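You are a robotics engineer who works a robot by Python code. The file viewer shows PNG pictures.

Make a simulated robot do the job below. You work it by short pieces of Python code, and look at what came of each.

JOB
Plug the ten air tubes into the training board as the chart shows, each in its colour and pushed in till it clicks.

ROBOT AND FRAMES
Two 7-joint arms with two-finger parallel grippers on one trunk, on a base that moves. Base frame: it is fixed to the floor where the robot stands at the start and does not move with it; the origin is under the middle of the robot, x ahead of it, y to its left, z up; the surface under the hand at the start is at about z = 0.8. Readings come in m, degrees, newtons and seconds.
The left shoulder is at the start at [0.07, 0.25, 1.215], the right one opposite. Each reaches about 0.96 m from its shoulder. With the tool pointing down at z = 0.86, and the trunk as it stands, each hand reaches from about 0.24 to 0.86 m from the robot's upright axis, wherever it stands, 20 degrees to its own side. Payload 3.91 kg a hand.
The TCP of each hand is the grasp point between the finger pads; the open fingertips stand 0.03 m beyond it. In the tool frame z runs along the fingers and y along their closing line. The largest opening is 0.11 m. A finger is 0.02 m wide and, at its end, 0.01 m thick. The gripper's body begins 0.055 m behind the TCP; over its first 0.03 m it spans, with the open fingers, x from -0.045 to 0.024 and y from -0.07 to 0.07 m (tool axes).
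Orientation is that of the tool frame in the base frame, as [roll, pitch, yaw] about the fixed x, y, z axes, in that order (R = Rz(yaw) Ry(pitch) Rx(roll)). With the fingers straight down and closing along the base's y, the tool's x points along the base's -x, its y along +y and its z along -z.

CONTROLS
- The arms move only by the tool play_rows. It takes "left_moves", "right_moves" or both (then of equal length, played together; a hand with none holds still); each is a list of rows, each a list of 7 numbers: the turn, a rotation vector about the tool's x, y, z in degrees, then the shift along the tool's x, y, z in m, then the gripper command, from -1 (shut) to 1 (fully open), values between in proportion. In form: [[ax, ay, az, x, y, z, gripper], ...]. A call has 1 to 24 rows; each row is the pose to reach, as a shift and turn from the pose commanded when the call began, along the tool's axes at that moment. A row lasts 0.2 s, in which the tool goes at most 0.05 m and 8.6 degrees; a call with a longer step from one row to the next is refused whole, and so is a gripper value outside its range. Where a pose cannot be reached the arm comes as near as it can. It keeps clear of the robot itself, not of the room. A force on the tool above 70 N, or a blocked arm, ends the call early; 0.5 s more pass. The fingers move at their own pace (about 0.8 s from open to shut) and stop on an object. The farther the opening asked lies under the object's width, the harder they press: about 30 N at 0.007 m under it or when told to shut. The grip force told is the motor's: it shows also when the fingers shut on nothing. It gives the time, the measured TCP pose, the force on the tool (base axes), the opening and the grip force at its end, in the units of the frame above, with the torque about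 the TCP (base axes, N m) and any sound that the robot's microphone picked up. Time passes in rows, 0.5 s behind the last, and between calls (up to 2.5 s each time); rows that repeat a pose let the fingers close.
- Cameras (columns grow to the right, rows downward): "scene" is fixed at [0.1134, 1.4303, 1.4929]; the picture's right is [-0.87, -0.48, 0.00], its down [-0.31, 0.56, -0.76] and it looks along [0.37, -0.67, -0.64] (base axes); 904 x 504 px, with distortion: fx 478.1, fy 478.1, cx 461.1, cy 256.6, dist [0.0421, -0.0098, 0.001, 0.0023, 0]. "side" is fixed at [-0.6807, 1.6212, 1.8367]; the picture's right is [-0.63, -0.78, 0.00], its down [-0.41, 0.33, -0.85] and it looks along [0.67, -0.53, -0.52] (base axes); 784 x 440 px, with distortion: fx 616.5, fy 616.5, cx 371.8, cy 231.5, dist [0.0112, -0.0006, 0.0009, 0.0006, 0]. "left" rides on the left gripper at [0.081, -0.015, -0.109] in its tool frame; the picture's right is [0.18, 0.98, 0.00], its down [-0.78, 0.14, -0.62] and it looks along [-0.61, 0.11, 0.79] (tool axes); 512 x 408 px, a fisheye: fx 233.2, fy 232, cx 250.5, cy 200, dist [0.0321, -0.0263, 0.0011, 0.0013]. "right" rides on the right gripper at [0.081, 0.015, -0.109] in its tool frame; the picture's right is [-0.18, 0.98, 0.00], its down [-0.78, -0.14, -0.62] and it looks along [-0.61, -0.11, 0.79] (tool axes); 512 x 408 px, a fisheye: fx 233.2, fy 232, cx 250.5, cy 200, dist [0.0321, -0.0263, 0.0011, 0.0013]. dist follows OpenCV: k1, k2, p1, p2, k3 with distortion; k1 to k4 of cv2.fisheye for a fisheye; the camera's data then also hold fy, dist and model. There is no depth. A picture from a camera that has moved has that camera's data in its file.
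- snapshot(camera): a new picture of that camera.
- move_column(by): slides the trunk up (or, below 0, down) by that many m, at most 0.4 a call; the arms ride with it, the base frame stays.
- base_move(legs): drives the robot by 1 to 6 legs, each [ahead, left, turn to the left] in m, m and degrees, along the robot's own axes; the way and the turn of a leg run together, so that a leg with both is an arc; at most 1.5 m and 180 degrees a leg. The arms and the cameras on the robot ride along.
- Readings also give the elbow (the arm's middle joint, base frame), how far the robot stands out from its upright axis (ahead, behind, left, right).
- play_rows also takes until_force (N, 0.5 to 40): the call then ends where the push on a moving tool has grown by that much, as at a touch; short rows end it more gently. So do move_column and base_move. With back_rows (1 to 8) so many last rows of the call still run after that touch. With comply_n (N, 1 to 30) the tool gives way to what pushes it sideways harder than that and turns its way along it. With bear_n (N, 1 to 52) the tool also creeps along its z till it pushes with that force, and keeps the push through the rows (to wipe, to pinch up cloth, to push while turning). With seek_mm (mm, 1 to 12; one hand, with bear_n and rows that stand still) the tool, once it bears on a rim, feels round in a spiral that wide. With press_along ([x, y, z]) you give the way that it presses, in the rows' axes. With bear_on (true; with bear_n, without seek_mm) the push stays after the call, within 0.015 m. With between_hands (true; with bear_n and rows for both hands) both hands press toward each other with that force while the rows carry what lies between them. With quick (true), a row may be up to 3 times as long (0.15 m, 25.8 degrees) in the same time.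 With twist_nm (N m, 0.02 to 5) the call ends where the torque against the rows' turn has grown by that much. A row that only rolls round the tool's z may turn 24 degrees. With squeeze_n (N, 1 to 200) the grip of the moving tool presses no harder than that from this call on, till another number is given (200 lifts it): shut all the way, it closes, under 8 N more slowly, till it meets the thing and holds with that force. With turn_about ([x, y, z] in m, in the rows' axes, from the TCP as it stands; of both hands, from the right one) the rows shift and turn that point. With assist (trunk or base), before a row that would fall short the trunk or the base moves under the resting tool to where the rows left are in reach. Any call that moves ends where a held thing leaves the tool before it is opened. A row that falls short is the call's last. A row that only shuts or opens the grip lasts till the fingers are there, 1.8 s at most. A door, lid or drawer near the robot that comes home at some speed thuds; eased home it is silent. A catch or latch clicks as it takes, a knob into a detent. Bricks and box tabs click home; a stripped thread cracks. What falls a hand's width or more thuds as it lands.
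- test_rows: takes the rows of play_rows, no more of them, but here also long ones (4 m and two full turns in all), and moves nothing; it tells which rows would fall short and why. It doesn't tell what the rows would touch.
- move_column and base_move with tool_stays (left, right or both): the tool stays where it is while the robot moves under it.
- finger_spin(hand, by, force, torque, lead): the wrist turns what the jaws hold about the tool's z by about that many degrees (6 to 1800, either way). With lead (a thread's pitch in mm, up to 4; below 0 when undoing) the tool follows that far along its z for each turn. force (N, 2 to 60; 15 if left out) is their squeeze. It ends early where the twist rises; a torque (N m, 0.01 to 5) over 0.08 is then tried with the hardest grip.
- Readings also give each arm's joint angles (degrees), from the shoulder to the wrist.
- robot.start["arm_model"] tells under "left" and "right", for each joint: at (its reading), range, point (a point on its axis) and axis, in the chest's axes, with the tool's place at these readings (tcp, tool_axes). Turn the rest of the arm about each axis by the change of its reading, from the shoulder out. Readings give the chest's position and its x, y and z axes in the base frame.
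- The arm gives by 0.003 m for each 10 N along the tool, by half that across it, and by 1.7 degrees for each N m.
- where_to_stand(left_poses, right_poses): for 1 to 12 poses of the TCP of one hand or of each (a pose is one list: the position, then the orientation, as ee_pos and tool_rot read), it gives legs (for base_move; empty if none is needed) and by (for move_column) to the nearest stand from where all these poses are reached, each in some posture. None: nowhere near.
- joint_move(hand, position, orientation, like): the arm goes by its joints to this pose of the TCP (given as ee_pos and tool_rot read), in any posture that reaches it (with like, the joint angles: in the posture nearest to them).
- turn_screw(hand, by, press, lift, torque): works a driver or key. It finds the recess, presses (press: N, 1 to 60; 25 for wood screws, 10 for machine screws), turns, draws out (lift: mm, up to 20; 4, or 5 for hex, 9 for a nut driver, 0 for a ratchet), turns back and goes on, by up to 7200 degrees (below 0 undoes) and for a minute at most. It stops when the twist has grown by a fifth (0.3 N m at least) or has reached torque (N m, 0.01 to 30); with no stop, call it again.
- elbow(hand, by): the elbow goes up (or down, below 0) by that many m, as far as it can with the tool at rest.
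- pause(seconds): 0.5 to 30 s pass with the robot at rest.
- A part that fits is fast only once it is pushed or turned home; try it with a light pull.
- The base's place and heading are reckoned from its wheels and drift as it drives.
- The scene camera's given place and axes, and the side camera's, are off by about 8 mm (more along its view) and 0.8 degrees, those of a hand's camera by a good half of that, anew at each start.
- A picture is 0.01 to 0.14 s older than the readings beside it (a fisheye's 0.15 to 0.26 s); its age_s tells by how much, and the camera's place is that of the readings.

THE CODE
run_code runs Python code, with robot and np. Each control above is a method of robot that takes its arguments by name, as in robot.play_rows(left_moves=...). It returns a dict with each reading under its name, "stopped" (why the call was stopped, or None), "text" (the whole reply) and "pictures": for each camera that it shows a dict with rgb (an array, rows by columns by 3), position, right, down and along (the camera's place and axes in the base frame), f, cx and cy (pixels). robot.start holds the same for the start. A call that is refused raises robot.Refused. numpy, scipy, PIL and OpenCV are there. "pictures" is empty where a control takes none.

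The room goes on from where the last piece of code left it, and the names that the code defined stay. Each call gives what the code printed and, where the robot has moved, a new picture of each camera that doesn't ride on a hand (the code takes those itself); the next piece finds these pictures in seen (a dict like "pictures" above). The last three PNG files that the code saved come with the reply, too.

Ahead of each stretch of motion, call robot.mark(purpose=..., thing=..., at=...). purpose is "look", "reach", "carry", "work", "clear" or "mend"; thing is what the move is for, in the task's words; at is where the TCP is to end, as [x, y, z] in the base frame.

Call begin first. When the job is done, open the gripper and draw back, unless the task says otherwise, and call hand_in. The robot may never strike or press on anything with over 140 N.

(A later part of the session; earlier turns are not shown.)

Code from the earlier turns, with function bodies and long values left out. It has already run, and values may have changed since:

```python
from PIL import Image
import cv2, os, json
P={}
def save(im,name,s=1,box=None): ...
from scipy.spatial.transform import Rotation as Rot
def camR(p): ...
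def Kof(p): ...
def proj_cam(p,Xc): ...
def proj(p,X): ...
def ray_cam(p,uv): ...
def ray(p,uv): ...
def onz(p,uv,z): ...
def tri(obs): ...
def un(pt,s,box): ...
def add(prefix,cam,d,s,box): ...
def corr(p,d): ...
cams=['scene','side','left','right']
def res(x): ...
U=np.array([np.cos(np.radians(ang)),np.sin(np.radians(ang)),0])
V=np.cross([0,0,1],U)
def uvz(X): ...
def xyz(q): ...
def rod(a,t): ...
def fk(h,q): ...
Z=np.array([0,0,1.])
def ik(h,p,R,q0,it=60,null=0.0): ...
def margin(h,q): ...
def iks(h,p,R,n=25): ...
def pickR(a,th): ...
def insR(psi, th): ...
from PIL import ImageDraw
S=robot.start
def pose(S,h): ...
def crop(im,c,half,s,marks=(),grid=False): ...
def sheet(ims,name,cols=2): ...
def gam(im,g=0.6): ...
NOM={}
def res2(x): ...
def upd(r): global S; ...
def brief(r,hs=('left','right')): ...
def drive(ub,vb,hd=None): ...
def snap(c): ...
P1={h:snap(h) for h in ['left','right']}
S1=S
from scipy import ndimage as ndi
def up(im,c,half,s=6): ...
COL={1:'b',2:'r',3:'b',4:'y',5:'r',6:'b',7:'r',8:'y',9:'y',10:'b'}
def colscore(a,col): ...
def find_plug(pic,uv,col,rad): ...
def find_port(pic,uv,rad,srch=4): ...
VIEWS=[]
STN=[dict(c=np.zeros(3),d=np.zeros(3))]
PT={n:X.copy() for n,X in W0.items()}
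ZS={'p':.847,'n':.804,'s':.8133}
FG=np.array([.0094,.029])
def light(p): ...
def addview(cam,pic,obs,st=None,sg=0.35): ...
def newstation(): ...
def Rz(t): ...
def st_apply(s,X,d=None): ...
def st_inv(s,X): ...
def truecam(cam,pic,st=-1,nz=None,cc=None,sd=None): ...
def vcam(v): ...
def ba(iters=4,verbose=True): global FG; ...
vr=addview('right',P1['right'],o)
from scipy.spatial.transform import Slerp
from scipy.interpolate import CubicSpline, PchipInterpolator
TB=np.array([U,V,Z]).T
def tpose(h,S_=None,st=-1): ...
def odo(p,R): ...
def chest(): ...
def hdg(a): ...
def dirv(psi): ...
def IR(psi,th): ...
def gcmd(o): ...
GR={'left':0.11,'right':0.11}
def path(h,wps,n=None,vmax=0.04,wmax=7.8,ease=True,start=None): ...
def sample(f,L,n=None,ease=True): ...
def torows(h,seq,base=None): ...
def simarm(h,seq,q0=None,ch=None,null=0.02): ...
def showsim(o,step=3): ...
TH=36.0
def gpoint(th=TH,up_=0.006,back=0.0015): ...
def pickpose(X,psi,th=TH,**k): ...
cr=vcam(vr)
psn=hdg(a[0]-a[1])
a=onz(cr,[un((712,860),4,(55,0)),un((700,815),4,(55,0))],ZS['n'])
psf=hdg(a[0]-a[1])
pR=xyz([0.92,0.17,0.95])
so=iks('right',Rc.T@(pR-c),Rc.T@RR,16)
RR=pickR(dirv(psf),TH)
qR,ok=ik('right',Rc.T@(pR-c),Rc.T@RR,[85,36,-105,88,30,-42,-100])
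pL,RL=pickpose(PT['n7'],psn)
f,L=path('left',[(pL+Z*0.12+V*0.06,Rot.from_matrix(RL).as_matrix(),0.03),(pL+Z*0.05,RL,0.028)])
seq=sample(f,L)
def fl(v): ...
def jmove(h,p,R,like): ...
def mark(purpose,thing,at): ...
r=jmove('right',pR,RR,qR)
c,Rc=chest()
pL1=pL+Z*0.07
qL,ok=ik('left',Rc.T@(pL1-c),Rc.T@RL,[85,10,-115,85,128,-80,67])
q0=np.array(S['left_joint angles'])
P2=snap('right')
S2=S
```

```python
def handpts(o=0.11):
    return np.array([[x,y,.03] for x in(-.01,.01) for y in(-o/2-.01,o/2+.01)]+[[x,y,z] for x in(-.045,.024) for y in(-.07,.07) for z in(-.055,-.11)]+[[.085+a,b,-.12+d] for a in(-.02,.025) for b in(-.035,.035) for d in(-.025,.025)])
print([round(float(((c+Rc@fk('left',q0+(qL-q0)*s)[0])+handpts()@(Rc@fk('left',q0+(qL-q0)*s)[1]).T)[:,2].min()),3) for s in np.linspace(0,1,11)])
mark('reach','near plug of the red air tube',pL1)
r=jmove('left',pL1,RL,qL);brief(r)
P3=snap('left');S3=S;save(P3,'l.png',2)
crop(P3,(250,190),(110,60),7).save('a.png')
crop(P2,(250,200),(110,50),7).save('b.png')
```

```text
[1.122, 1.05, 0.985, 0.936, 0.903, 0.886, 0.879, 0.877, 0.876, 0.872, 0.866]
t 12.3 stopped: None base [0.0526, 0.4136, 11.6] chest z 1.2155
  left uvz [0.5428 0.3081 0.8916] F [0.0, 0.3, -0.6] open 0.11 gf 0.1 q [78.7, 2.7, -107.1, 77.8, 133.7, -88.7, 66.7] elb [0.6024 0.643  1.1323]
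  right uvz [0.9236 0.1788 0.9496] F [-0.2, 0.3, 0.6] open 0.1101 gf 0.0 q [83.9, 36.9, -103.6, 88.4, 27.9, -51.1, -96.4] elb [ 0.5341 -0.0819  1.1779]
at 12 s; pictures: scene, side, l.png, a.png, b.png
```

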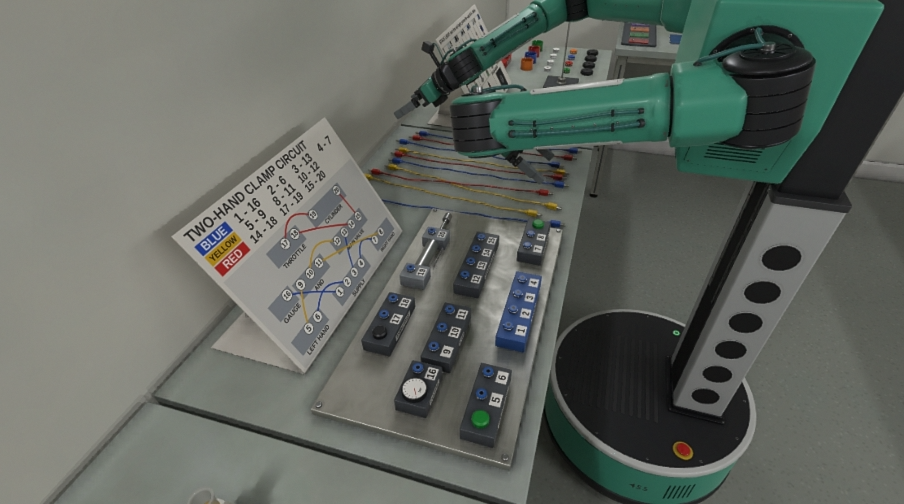

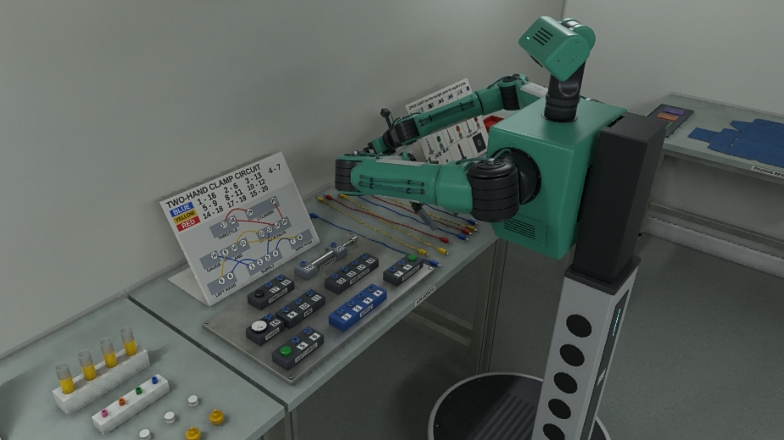

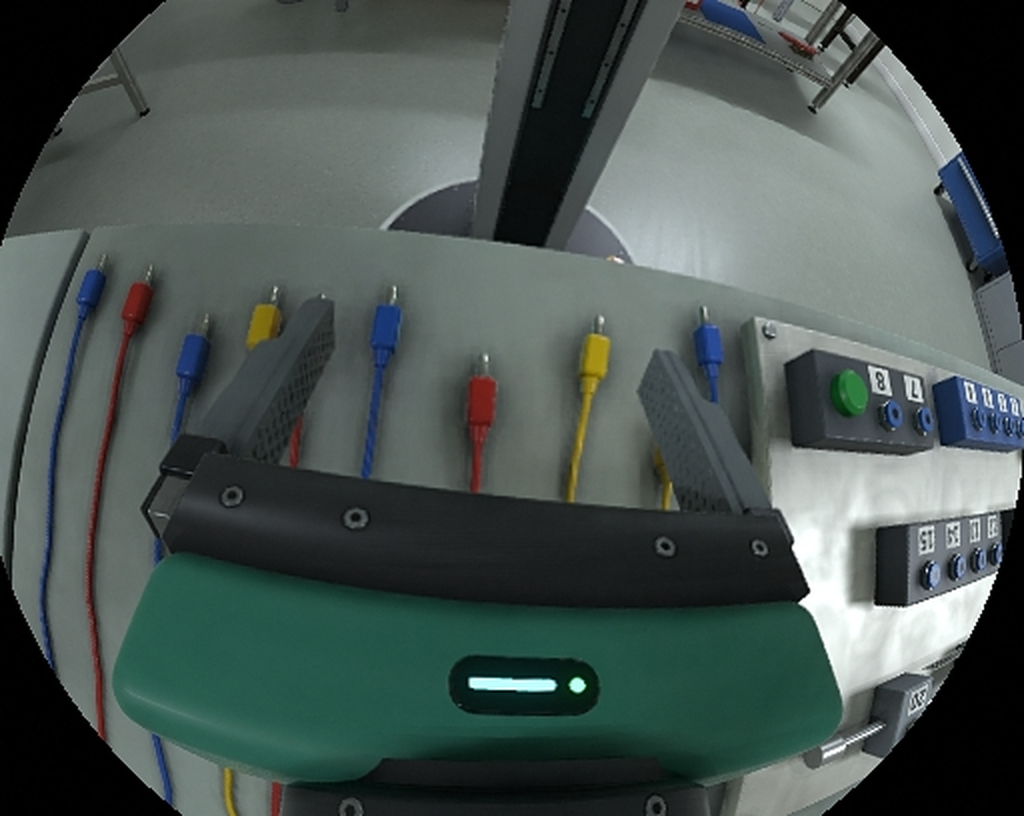

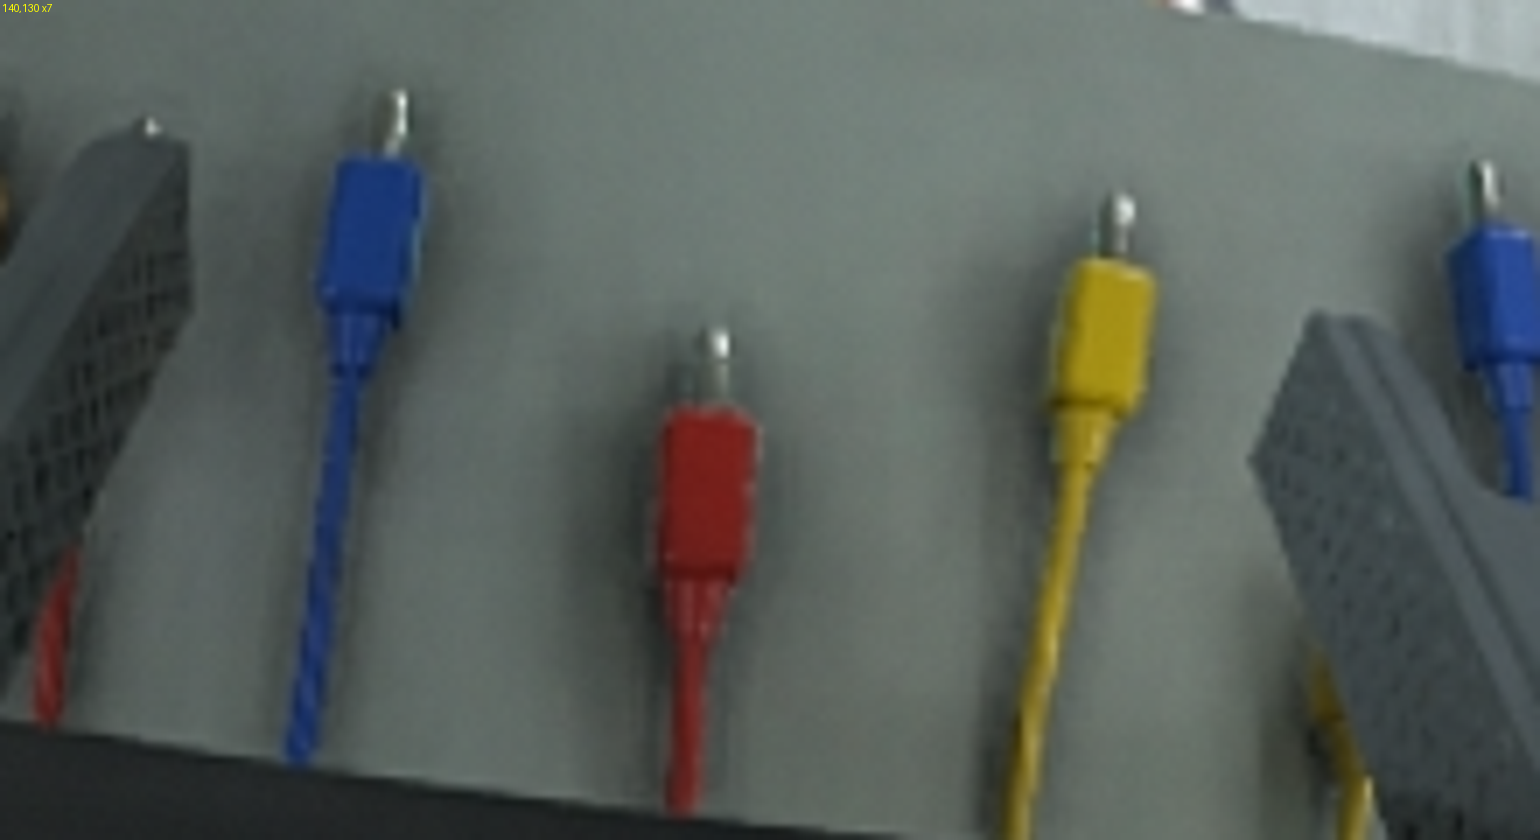

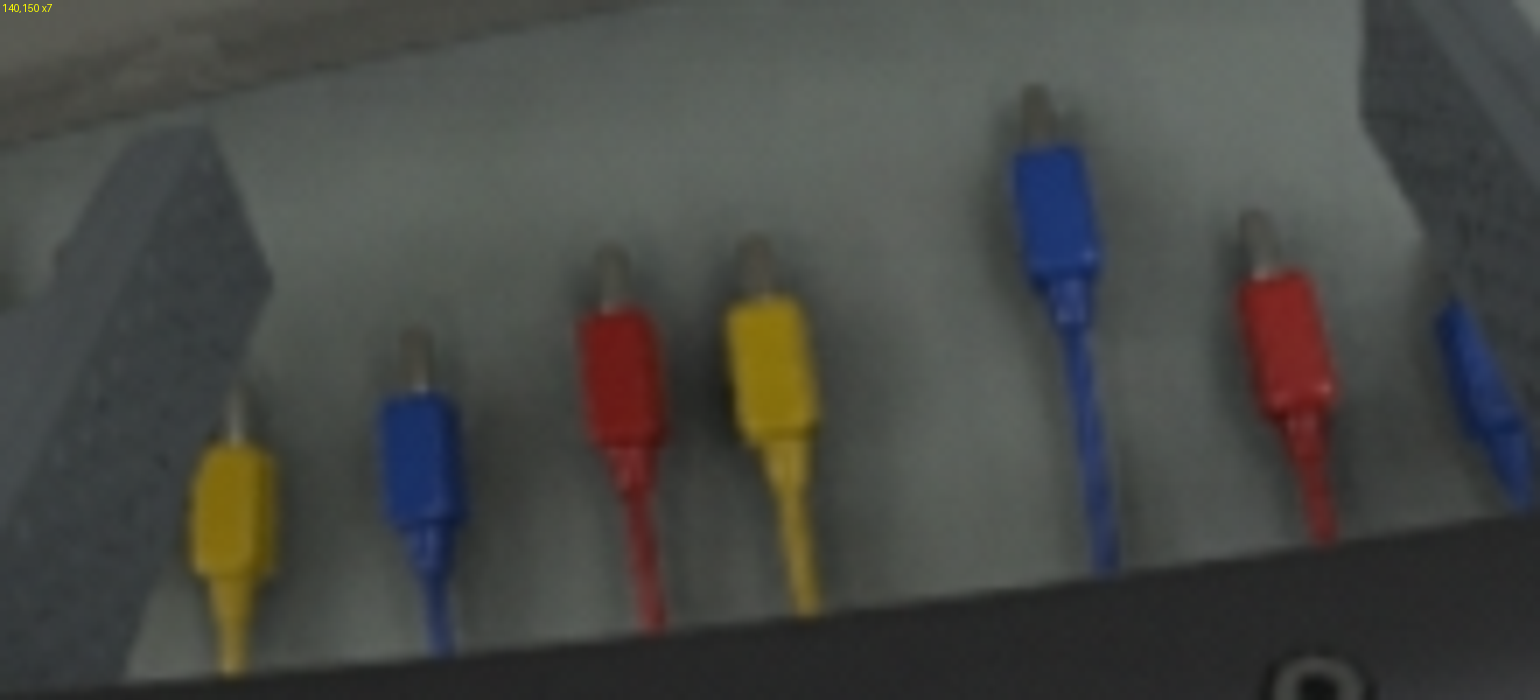

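```python
PD=dict(w=0.0135,l=0.022,stem=0.014,sr=0.003,cl=0.010,r0=0.0045,r1=0.003)
cir=np.array([[np.cos(t),np.sin(t)] for t in np.linspace(0,2*np.pi,16,endpoint=False)])
def plugparts(X,a,s,pd=PD):
    n=np.cross(a,s);w=pd['w']/2;l=pd['l']/2;k=w-0.001
    sq=np.array([[w,k],[k,w],[-k,w],[-w,k],[-w,-k],[-k,-w],[k,-w],[w,-k]])
    ring=lambda t,c:X+a*t+c[:,:1]*s+c[:,1:]*n
    return [np.r_[ring(l,sq),ring(-l,sq)],np.r_[ring(-l,cir*pd['r0']),ring(-l-pd['cl'],cir*pd['r1'])],np.r_[ring(-l-pd['cl'],cir*.002),ring(-l-pd['cl']-.006,cir*.002)],np.r_[ring(l,cir*pd['sr']),ring(l+pd['stem']-.0015,cir*pd['sr']),ring(l+pd['stem'],cir*pd['sr']*.6)]]
def render(cam,parts,x0,y0,w,h,ss=8,blur=0.7):
    m=np.zeros((h*ss,w*ss),np.uint8)
    for p in parts:
        uv=((proj(cam,p)-[x0,y0]+.5)*ss-.5)
        cv2.fillConvexPoly(m,cv2.convexHull(np.round(uv*16).astype(np.int32)),255,cv2.LINE_AA,4)
    m=cv2.GaussianBlur(m.astype(np.float32)/255,(0,0),blur*ss)
    return cv2.resize(m,(w,h),interpolation=cv2.INTER_AREA)
def fitplug(cam,rgb,X,psi,col,dims=False,z=None,coarse=True):
    X=np.array(X,float);X[2]=ZS['n'] if z is None else z
    d=np.linalg.norm(X-cam['position']);px=cam['f']/d
    if coarse:
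        o=find_plug({'rgb':rgb},proj(cam,X)[0],col,px*.0068)
        if o is None:return None
        X=onz(cam,o,X[2])[0]+dirv(psi)*0.001
    uv=proj(cam,X)[0];hf=int(px*.034)+3;x0=int(uv[0])-hf;y0=int(uv[1])-hf;w=2*hf+1
    a=np.array(Image.fromarray(rgb).crop((x0,y0,x0+w,y0+w))).astype(float);sc_=colscore(a,col)
    def mk(p):
        pd=dict(PD)
        if dims:pd['w']=p[3]*1e-3;pd['l']=p[4]*1e-3
        aa=dirv(psi+p[2]*3);return plugparts(X+[p[0]*1e-3,p[1]*1e-3,0],aa,np.cross(Z,aa),pd)
    p=np.array([0,0,0]+([PD['w']*1e3,PD['l']*1e3] if dims else []),float)
    for rep in range(2):
        parts=mk(p);m0=render(cam,parts[:3],x0,y0,w,w)
        msk=ndi.binary_dilation(render(cam,parts[:2],x0,y0,w,w)>.5,iterations=max(2,int(px*.003)))&(a.sum(2)>15)
        hi=np.percentile(sc_[m0>.9*m0.max()],35);lo=np.median(sc_[msk&(m0<.1)]) if (msk&(m0<.1)).any() else 0
        I=np.clip((sc_-lo)/(hi-lo),0,1)
        f=lambda p:(render(cam,mk(p)[:3],x0,y0,w,w)-I)[msk]
        for it in range(5):
            r=f(p);J=np.array([(f(p+.25*e)-f(p-.25*e))/.5 for e in np.eye(len(p))]).T
            p=p-np.clip(np.linalg.lstsq(J,r,rcond=None)[0],-2,2)
    Xn=X+[p[0]*1e-3,p[1]*1e-3,0]
    return dict(X=Xn,psi=psi+p[2]*3,uv=proj(cam,Xn)[0],rms=float(np.sqrt(np.mean(f(p)**2))),dims=p[3:],parts=mk(p))
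def outline(cam,rgb,parts,c,half,s,marks=()):
    I=crop(rgb,c,half,s,marks);D=ImageDraw.Draw(I);hx,hy=(half,half) if np.isscalar(half) else half
    x0=int(round(c[0]))-hx;y0=int(round(c[1]))-hy
    for p in parts:
        hl=cv2.convexHull(((proj(cam,p)-[x0,y0]+.5)*s).astype(np.float32))[:,0]
        D.line([tuple(q) for q in hl]+[tuple(hl[0])],fill=(0,255,255))
    return I
ims=[]
c3=truecam('left',P3);c2=truecam('right',P2)
for cam,pic,ns,ps in [(c3,P3,['n7','n6','n8','n3','n2','n10'],180),(c2,P2,['f2','f3','f4','f5','f6','f8'],0)]:
    for n in ns:
        F=fitplug(cam,pic['rgb'],PT[n],ps,COL[int(n[1:])],dims=True)
        print(n,(uvz(F['X'])-uvz(PT[n]))*1e3,round(F['psi'],1),round(F['rms'],3),F['dims'])
        ims.append(outline(cam,gam(pic,.8),F['parts'],F['uv'],(20,32),6))
sheet(ims,'a.png',6)
```

```text
n7 [-6.216   1.8446  0.0444] 180.3 0.093 [11.4387 19.736 ]
n6 [-4.7131  1.6505  0.0003] 180.5 0.069 [11.2832 20.1476]
n8 [-6.0958  2.6772  0.0577] 169.9 0.084 [11.142  21.0232]
n3 [-4.1429  1.3656  0.0018] 181.0 0.101 [10.9108 21.1868]
n2 [-4.8269  2.0608  0.0101] 181.6 0.073 [11.3642 20.4541]
n10 [-4.8134  1.9136 -0.0141] 182.0 0.07 [11.5791 20.8981]
f2 [-0.2653  1.7357 -0.0082] -0.1 0.066 [11.3733 21.4203]
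f3 [-0.6568  1.3932  0.0051] -1.8 0.075 [12.0286 20.2613]
f4 [0.3813 2.9359 0.0119] 0.8 0.102 [12.7056 21.1143]
f5 [ 0.2275  4.4663 -0.0058] 0.0 0.087 [11.3903 20.3759]
f6 [-0.8761  2.6984 -0.0354] 1.1 0.079 [11.5115 20.8084]
f8 [ 0.7041  2.0989 -0.0453] -4.8 0.112 [11.8731 21.5787]
at 12 s; pictures: a.png
```

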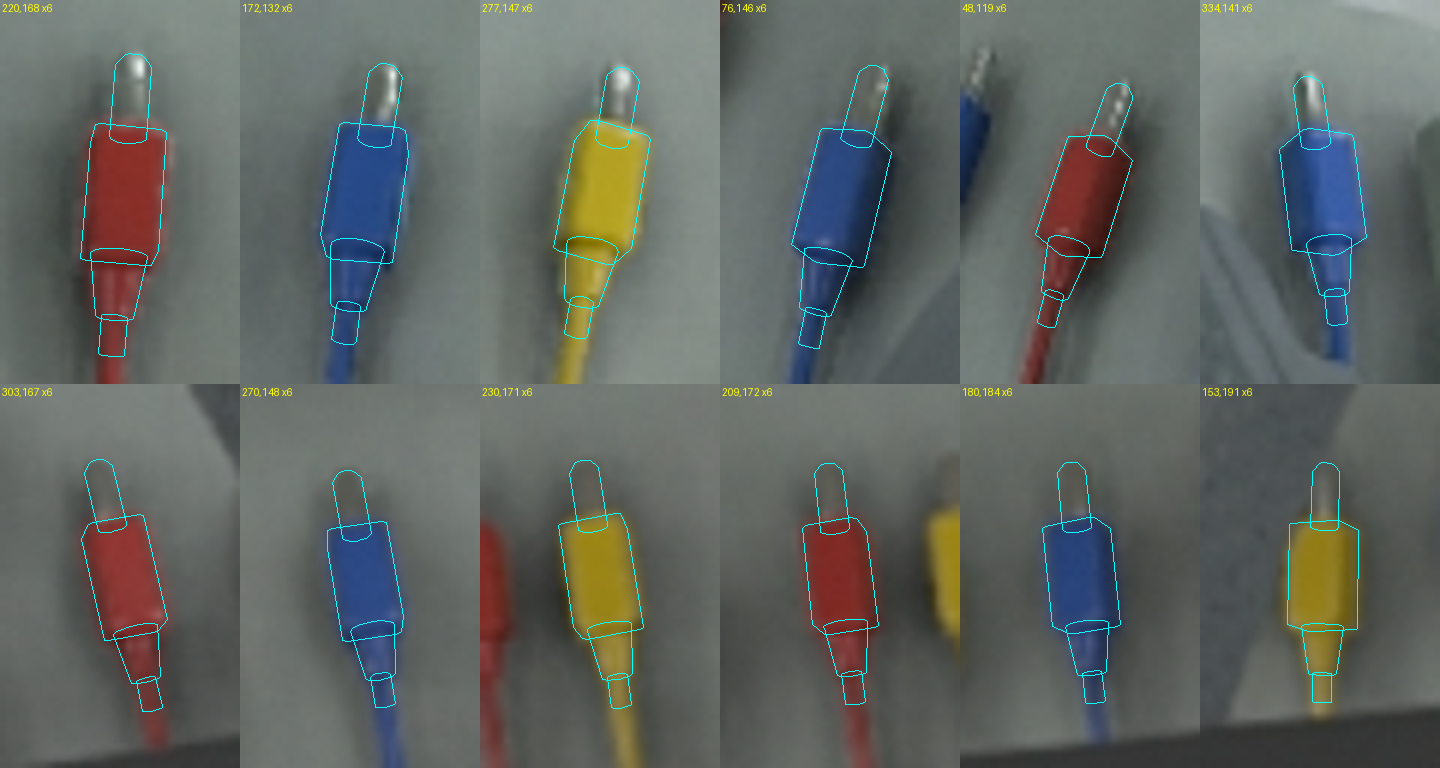

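```python
PD.update(w=0.0115,l=0.021,stem=0.0145)
PSI={('n%d'%k):180. for k in range(1,11)};PSI.update({('f%d'%k):0. for k in range(1,11)});PSI['n8']=171;PSI['f8']=-4
v2=addview('right',P2,{n:proj(c2,PT[n])[0] for n in ['f2','f3','f4','f5','f6','f8','f10']})
v3=addview('left',P3,{n:proj(c3,PT[n])[0] for n in ['n1','n2','n3','n6','n7','n8','n10']})
RGB=[P[c]['rgb'] for c in cams]+[P1['left']['rgb'],P1['right']['rgb'],P2['rgb'],P3['rgb']]
for v,rgb in zip(VIEWS,RGB):
    cam=vcam(v)
    for n in list(v['obs']):
        if n[0] in 'nf':
            X=onz(cam,v['obs'][n],ZS['n'])[0]
            F=fitplug(cam,rgb,X,PSI[n],COL[int(n[1:])])
            if F and F['rms']<0.2: v['obs'][n]=F['uv']
            else: print('drop',v['cam'],n,F and F['rms']);del v['obs'][n]
mk=[]
for n in ['p8','p7','p15','p14','p13','p4','p3','s2']:
    uv=proj(c3,PT[n])[0];mk.append(tuple(uv))
crop(P3,(440,235),(72,80),7,mk).save('a.png')
ba(5)
```

```text
drop scene n10 0.2072776321337471
z {'p': np.float64(0.8499), 'n': np.float64(0.8054), 's': np.float64(0.8165)} +- 0.0006956205826483526 finger [0.0094 0.0281] station [-0.0013 -0.0087 -0.003 ] +- [0.0008 0.0009 0.0013]
left [0.2341 0.2789 0.3761] [ 0.002  -0.0008  0.0027]
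right [-0.0408  0.1996 -0.0209] [-0.0017  0.0027  0.0077]
right rms 0.17 nz [-0.2 -0.6 -0.1  0.1 -0.3  0.2] {}
right rms 0.15 nz [-0.2  0.1 -0.2  0.3  0.1 -0.1] {}
left rms 0.14 nz [-0.2 -0.6  0.4 -0.2  0.4 -0.4] {}
at 12 s; pictures: a.png
```

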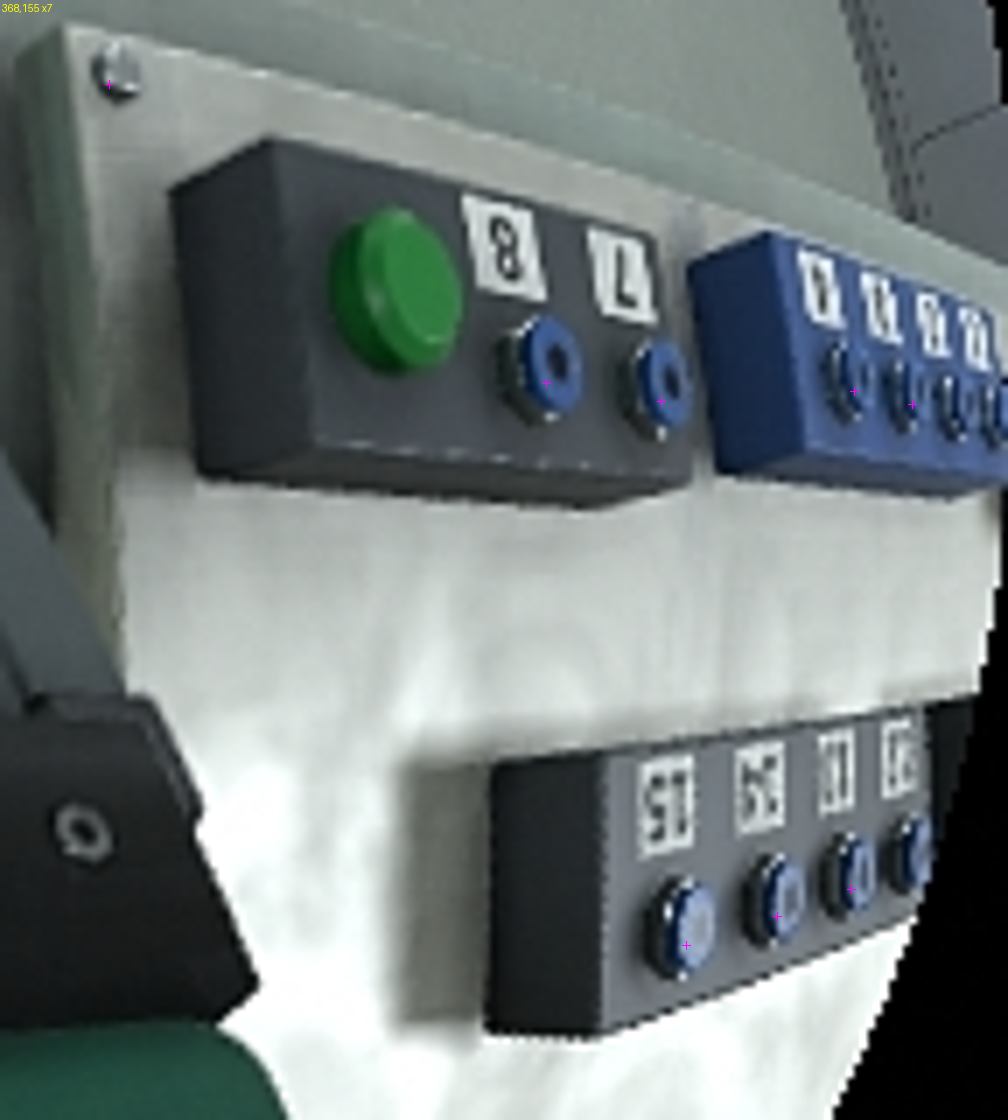

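```python
for n,pt in {'p8':(556,365),'p7':(669,381),'p15':(694,929),'p14':(786,897),'s2':(119,70)}.items(): v3['obs'][n]=un(pt,7,(368,155))
ba(4)
CORNER=np.array([-.0097,0,.029])
def axes_t(th): t=np.radians(th);return np.array([np.sin(t),0,np.cos(t)]),np.array([np.cos(t),0,-np.sin(t)])
def gpoint(th=TH,up_=0.0046,fwd=0.0005):
    a,n=axes_t(th);return CORNER+n*up_+a*fwd
def play(seqs,base=None,**kw):
    a={h+'_moves':torows(h,s,base[h] if base else None) for h,s in seqs.items()}
    r=upd(robot.play_rows(**a,**kw))
    for h,s in seqs.items():GR[h]=s[-1][2]
    return r
F=fitplug(vcam(v3),P3['rgb'],PT['n7'],180,'r');print(uvz(F['X']),F['psi'],uvz(PT['n7']))
XL=F['X'];pL,RL=pickpose(XL,F['psi'])
p0,R0=tpose('left')
seq=[(p0+(pL-p0)*[a,a,b],RL,0.026) for a,b in [(.3,.1),(.7,.3),(1,.55),(1,.78),(1,.93),(1,1)]]
mark('reach','near plug of the red air tube',pL)
r=play({'left':seq});brief(r,['left'])
p,R=tpose('left');print('err mm',uvz(p-pL)*1e3,np.degrees(Rot.from_matrix(RL.T@R).as_rotvec()))
P4=snap('left');c4=truecam('left',P4)
F=fitplug(c4,P4['rgb'],XL,180,'r',dims=True);print(uvz(F['X']-XL)*1e3,F['psi'],F['dims'],'in tool',R.T@(F['X']-p),gpoint())
mk=[tuple(u) for u in proj(c4,p+np.array([[a*FG[0],b*S['left_opening']/2,FG[1]] for a in(-1,1) for b in(-1,1)])@R.T)]
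outline(c4,gam(P4,.8),F['parts'],F['uv'],(60,55),8,mk).save('a.png')
```

```text
z {'p': np.float64(0.8501), 'n': np.float64(0.8053), 's': np.float64(0.8168)} +- 0.0006307703993796719 finger [0.0094 0.028 ] station [-0.0013 -0.0088 -0.003 ] +- [0.0008 0.0009 0.0013]
left [0.2115 0.2946 0.3977] [ 0.0019 -0.0008  0.0026]
right [-0.0397  0.2029 -0.0148] [-0.0018  0.0027  0.0077]
right rms 0.18 nz [-0.2 -0.5 -0.1  0.2 -0.3  0.1] {}
right rms 0.15 nz [-0.2  0.  -0.2  0.3  0.1 -0.1] {}
left rms 0.17 nz [-0.4 -0.4  0.8 -0.3  0.5 -0.4] {}
[0.5175 0.3009 0.8053] 180.0763947372823 [0.5176 0.3009 0.8054]
t 14.0 stopped: None base [0.0526, 0.4136, 11.6] chest z 1.2142
  left uvz [0.5382 0.3096 0.8253] F [-0.9, 0.9, 1.9] open 0.0255 gf 0.0 q [73.3, 1.8, -110.0, 73.0, 131.0, -86.0, 63.4] elb [0.5935 0.6353 1.092 ]
  >> left joints allow a turn about the tool's z of: [240.0, -120.0]
err mm [-0.9492 -0.957  -0.3352] [-0.3384  0.1999  0.0283]
[-1.4596 -0.5678  0.    ] 181.11194804238056 [11.2662 19.0579] in tool [-0.0052  0.0002  0.0269] [-0.0057  0.      0.0267]
at 14 s; pictures: scene, side, a.png
```

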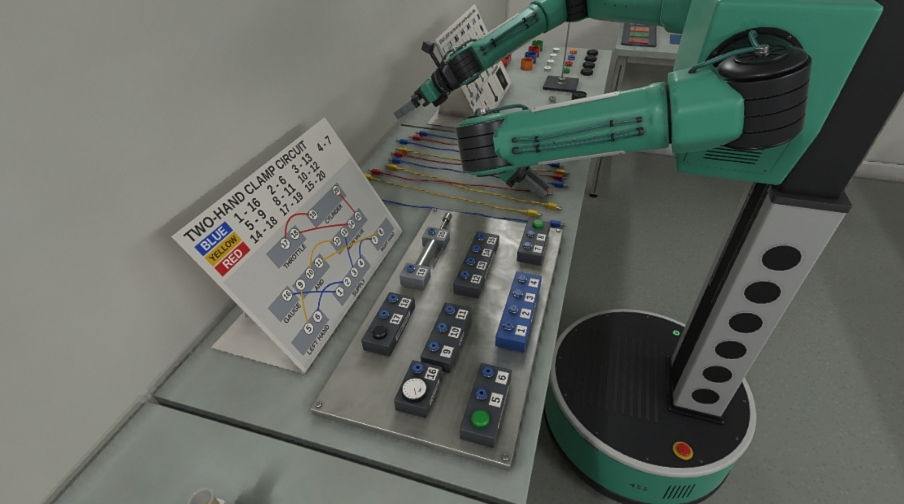

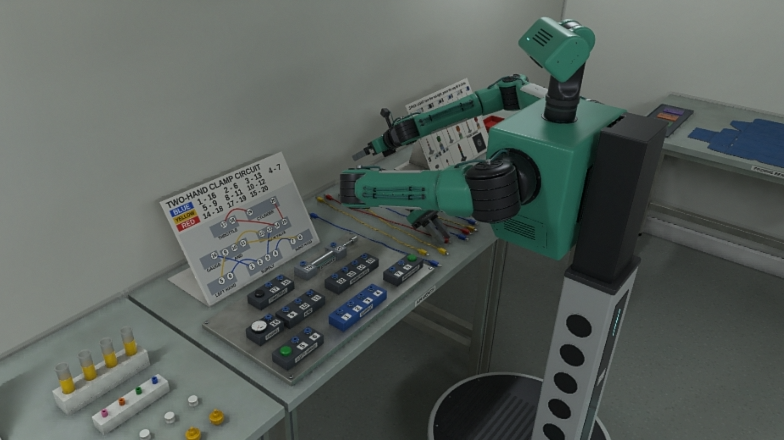

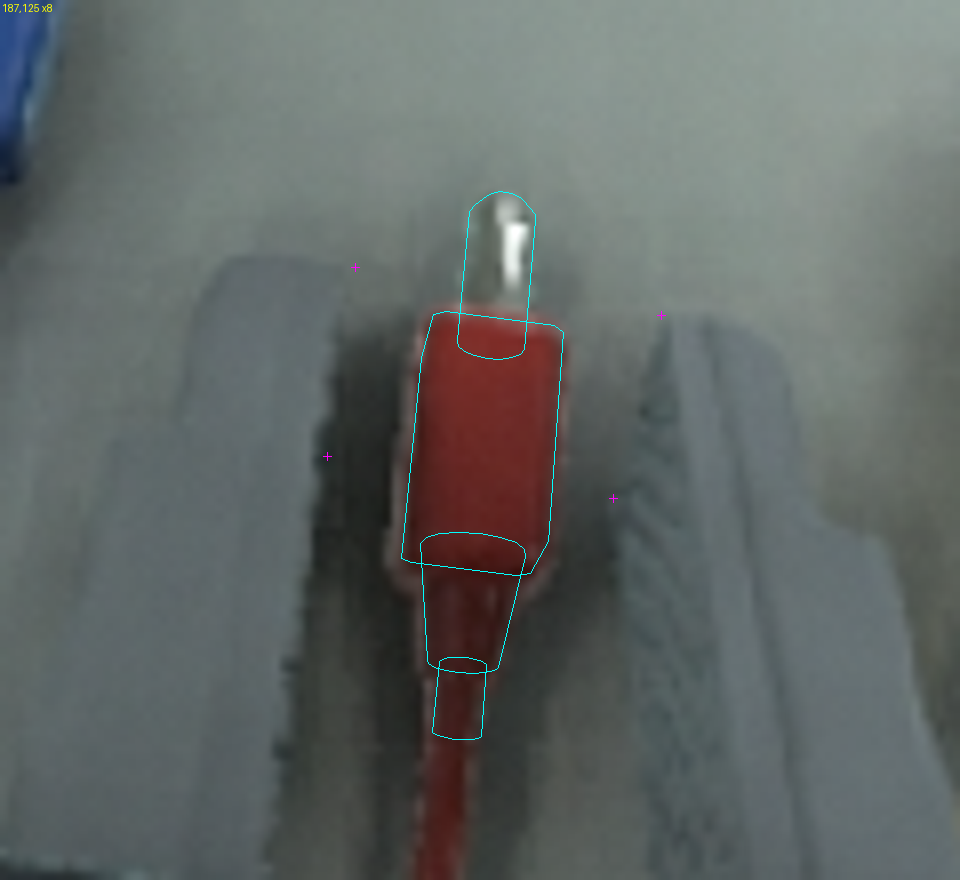

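```python
def hold(h,g,n=1): p,R=tpose(h);return [(p,R,g)]*n
r=play({'left':hold('left',0.0)});brief(r,['left'])
P5=snap('left');c5=truecam('left',P5);p,R=tpose('left');S5=S
PD2=dict(PD);PD2.update(w=.013,l=.022)
aa=dirv(hdg(R@axes_t(TH)[0]));Xp=p+R@np.array([-0.0052,0,0.0269])
outline(c5,gam(P5,.8),plugparts(Xp,aa,np.cross(Z,aa),PD2),F['uv'],(60,55),8).save('a.png')
```

```text
t 14.5 stopped: None base [0.0526, 0.4135, 11.6] chest z 1.2141
  left uvz [0.5367 0.309  0.8252] F [0.2, -3.1, 3.3] open 0.0118 gf 30.0 q [73.2, 1.7, -109.9, 72.7, 131.1, -86.2, 63.2] elb [0.5905 0.6318 1.0909]
  >> left joints allow a turn about the tool's z of: [240.0, -120.0]
at 15 s; pictures: scene, side, a.png
```

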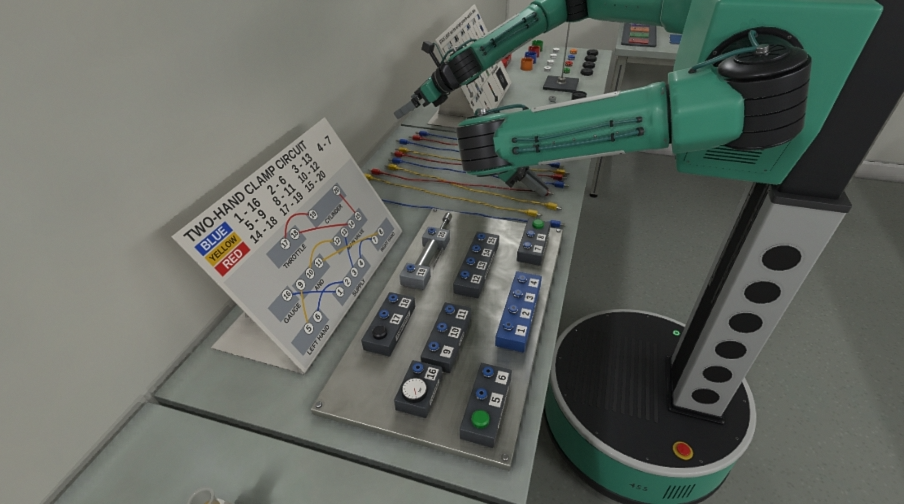

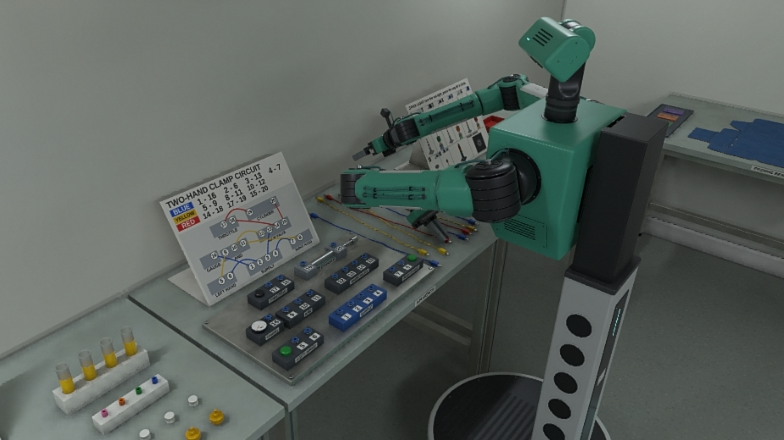

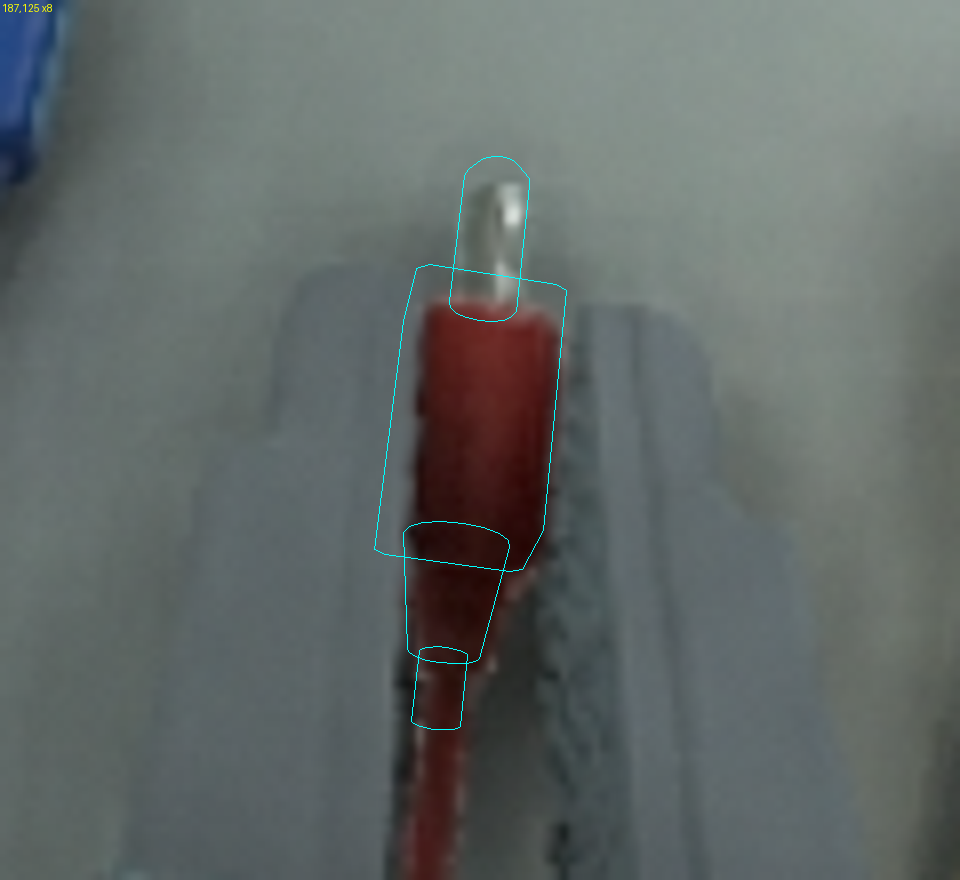

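```python
for h,pic,S_ in [('left',P['left'],robot.start),('left',P1['left'],S1),('left',P3,S3),('left',P5,S5),('right',P['right'],robot.start),('right',P1['right'],S1),('right',P2,S2)]:
    p,R=pose(S_,h);print(h,R.T@(pic['position']-p),np.degrees(Rot.from_matrix(camR(NOM[h]).T@R.T@camR(pic)).as_rotvec()))
def both(plans,n=None,ease=True):
    """plans: hand -> (waypoints, first share, last share of the call)"""
    fs={h:path(h,w[0]) for h,w in plans.items()}
    N=max(int(np.ceil((L+1)/(plans[h][2]-plans[h][1]))) for h,(f,L) in fs.items());N=max(N,n or 0)
    out={}
    for h,(f,L) in fs.items():
        a=int(np.floor(plans[h][1]*N));b=min(N,int(np.ceil(plans[h][2]*N)))
        s=sample(f,L,b-a,ease);p,R=tpose(h)
        out[h]=[(p,R,GR[h])]*a+s;out[h]+=[s[-1]]*(N-len(out[h]))
    return out
def segd(a,b,c_,d):
    t=np.linspace(0,1,12)[:,None];A=a+(b-a)*t;B=c_+(d-c_)*t
    return np.linalg.norm(A[:,None]-B[None],axis=2).min()
def check(seqs,show=0):
    sims={}
    for h in('left','right'):
        s=seqs.get(h) or hold(h,GR[h],len(list(seqs.values())[0]))
        sims[h]=simarm(h,s)
        if h in seqs:
            hp=np.array([p+handpts(max(g,.012))@R.T for p,R,g in s]);u=uvz(hp)
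            print(h,'rows',len(s),'ik ok',all(o['ok'] for o in sims[h]),'min margin',round(min(margin(h,o['q']) for o in sims[h])),'end q',np.round(sims[h][-1]['q']).astype(int),'min elbow z',round(min(o['elb'][2] for o in sims[h]),2),'hand min z %.3f max u %.3f v %.3f..%.3f'%(u[...,2].min(),u[...,0].max(),u[...,1].min(),u[...,1].max()))
            if show:showsim(sims[h],show)
    dm=[min(segd(a1,a2,b1,b2) for a1,a2 in[(l['elb'],l['wr']),(l['wr'],l['tcp'])] for b1,b2 in[(r_['elb'],r_['wr']),(r_['wr'],r_['tcp'])]) for l,r_ in zip(sims['left'],sims['right'])]
    dt=[np.linalg.norm(l['tcp']+l['R']@gpoint()-r_['tcp']-r_['R']@gpoint()) for l,r_ in zip(sims['left'],sims['right'])]
    print('arm gap min %.3f; plug distance max %.3f end %.3f'%(min(dm),max(dt),dt[-1]))
    if len(list(seqs.values())[0])<=24:print(robot.test_rows(**{h+'_moves':torows(h,s) for h,s in seqs.items()})['text'])
def inspose(X,psi,g=None,th=TH):
    R=IR(psi,th);return X-R@(gpoint(th) if g is None else g),R
def mid(Ra,Rb,s): return Slerp([0,1],Rot.from_matrix(np.array([Ra,Rb])))(s).as_matrix()
p0,R0=tpose('left');pc,Rcar=inspose(xyz([0.68,0.48,0.93]),-25)
pR,RR=pickpose(PT['f7'],0)
seqs=both({'left':([(p0+xyz([0.012,0.005,0.045]),mid(R0,Rcar,.08),0),(pc,Rcar,0)],0,1),'right':([(pR+Z*0.05,RR,0.05)],0.5,1)})
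check(seqs,3)
print([round(np.linalg.norm(p+R@(gpoint()-axes_t(TH)[0]*.04)-PT['f7']),3) for p,R,g in seqs['left']])
```

```text
left [ 0.0808 -0.015  -0.1094] [-0.0176 -0.099   0.0399]
left [ 0.0788 -0.0153 -0.1104] [ 0.1118  0.0065 -0.0653]
left [ 0.0802 -0.0156 -0.1095] [ 0.1037 -0.0197  0.0478]
left [ 0.0801 -0.0144 -0.1117] [ 0.0172 -0.0796  0.0219]
right [ 0.0811  0.0141 -0.1086] [ 0.0151 -0.0618  0.0455]
right [ 0.0799  0.0131 -0.1088] [ 0.0875  0.1239 -0.1502]
right [ 0.0805  0.0158 -0.1079] [ 0.1445 -0.0664  0.0975]
left rows 14 ik ok True min margin 17 end q [  94   42 -115  127   41  -58   79] min elbow z 1.1 hand min z 0.817 max u 0.695 v 0.230..0.594
0 True [  75    3 -108   75  130  -86   64] tcp [0.54 0.3  0.84] wr [0.69 0.3  0.96] elb [0.6  0.63 1.1 ]
3 True [  85    9 -106   90  117  -79   68] tcp [0.57 0.32 0.9 ] wr [0.67 0.32 1.06] elb [0.61 0.67 1.17]
6 True [  92   16 -108  103  100  -71   72] tcp [0.6  0.36 0.92] wr [0.63 0.37 1.11] elb [0.6  0.72 1.22]
9 True [  96   25 -111  116   77  -64   77] tcp [0.63 0.41 0.94] wr [0.6  0.43 1.13] elb [0.58 0.78 1.25]
12 True [  95   39 -115  126   46  -59   79] tcp [0.66 0.48 0.95] wr [0.56 0.52 1.11] elb [0.53 0.87 1.24]
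13 True [  94   42 -115  127   41  -58   79] tcp [0.66 0.49 0.95] wr [0.56 0.54 1.1 ] elb [0.52 0.88 1.23]
right rows 14 ik ok True min margin 36 end q [ 74  13 -99  64  24 -50 -97] min elbow z 1.1 hand min z 0.850 max u 0.994 v 0.099..0.393
0 True [  84   36 -103   88   28  -51  -97] tcp [0.92 0.17 0.95] wr [0.77 0.17 1.06] elb [ 0.53 -0.09  1.17]
3 True [  83   37 -102   88   28  -51  -98] tcp [0.92 0.17 0.95] wr [0.77 0.17 1.06] elb [ 0.53 -0.09  1.17]
6 True [  82   37 -101   88   28  -52  -98] tcp [0.92 0.17 0.95] wr [0.77 0.17 1.06] elb [ 0.53 -0.1   1.16]
9 True [  79   27 -100   80   26  -52  -97] tcp [0.94 0.23 0.92] wr [0.78 0.24 1.03] elb [ 0.56 -0.04  1.14]
12 True [ 75  16 -99  67  24 -50 -96] tcp [0.96 0.31 0.88] wr [0.81 0.31 0.99] elb [0.58 0.04 1.11]
13 True [ 74  13 -99  64  24 -50 -97] tcp [0.96 0.32 0.88] wr [0.81 0.32 0.99] elb [0.58 0.05 1.1 ]
arm gap min 0.165; plug distance max 0.452 end 0.348
every row is in reach
[np.float64(0.423), np.float64(0.414), np.float64(0.404), np.float64(0.396), np.float64(0.389), np.float64(0.382), np.float64(0.377), np.float64(0.373), np.float64(0.37), np.float64(0.369), np.float64(0.369), np.float64(0.371), np.float64(0.375), np.float64(0.378)]
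at 15 s; pictures: scene, side
```

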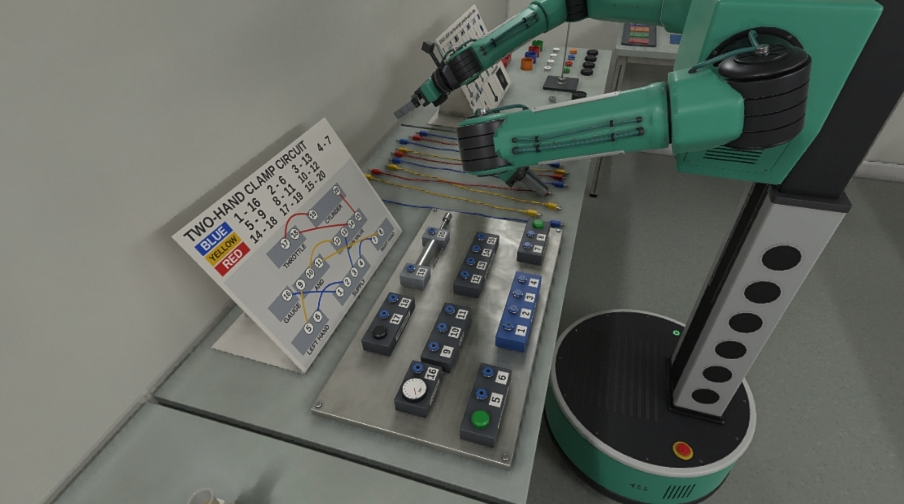

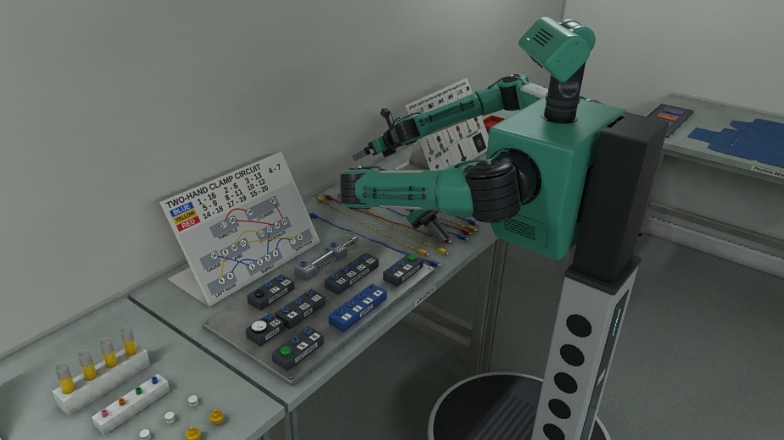

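```python
pc,Rcar=inspose(xyz([0.70,0.47,0.92]),-25)
seqs=both({'left':([(p0+xyz([0.015,0.005,0.04]),mid(R0,Rcar,.08),0),(pc,Rcar,0)],0,1),'right':([(pR+Z*0.05,RR,0.05)],0.5,1)})
mark('carry','red air tube',pc)
r=play(seqs);brief(r)
P6={h:snap(h) for h in['left','right']};S6=S
save(P6['left'],'l.png',2);save(P6['right'],'r.png',2)
```

```text
t 18.4 stopped: None base [0.0526, 0.4136, 11.6] chest z 1.2138
  left uvz [0.6836 0.4918 0.941 ] F [0.1, 0.0, 0.3] open 0.0118 gf 30.1 q [100.1, 36.7, -122.3, 123.7, 40.9, -52.8, 84.5] elb [0.5405 0.8679 1.2604]
  right uvz [0.9679 0.334  0.8768] F [0.4, 0.2, 0.5] open 0.0501 gf 0.2 q [76.3, 13.6, -102.5, 65.1, 24.9, -49.6, -94.0] elb [0.59   0.0669 1.1167]
  >> left joints allow a turn about the tool's z of: [280.0, -180.0]
  >> right joints allow a turn about the tool's z of: [270.0, -110.0]
at 18 s; pictures: scene, side, l.png, r.png
```

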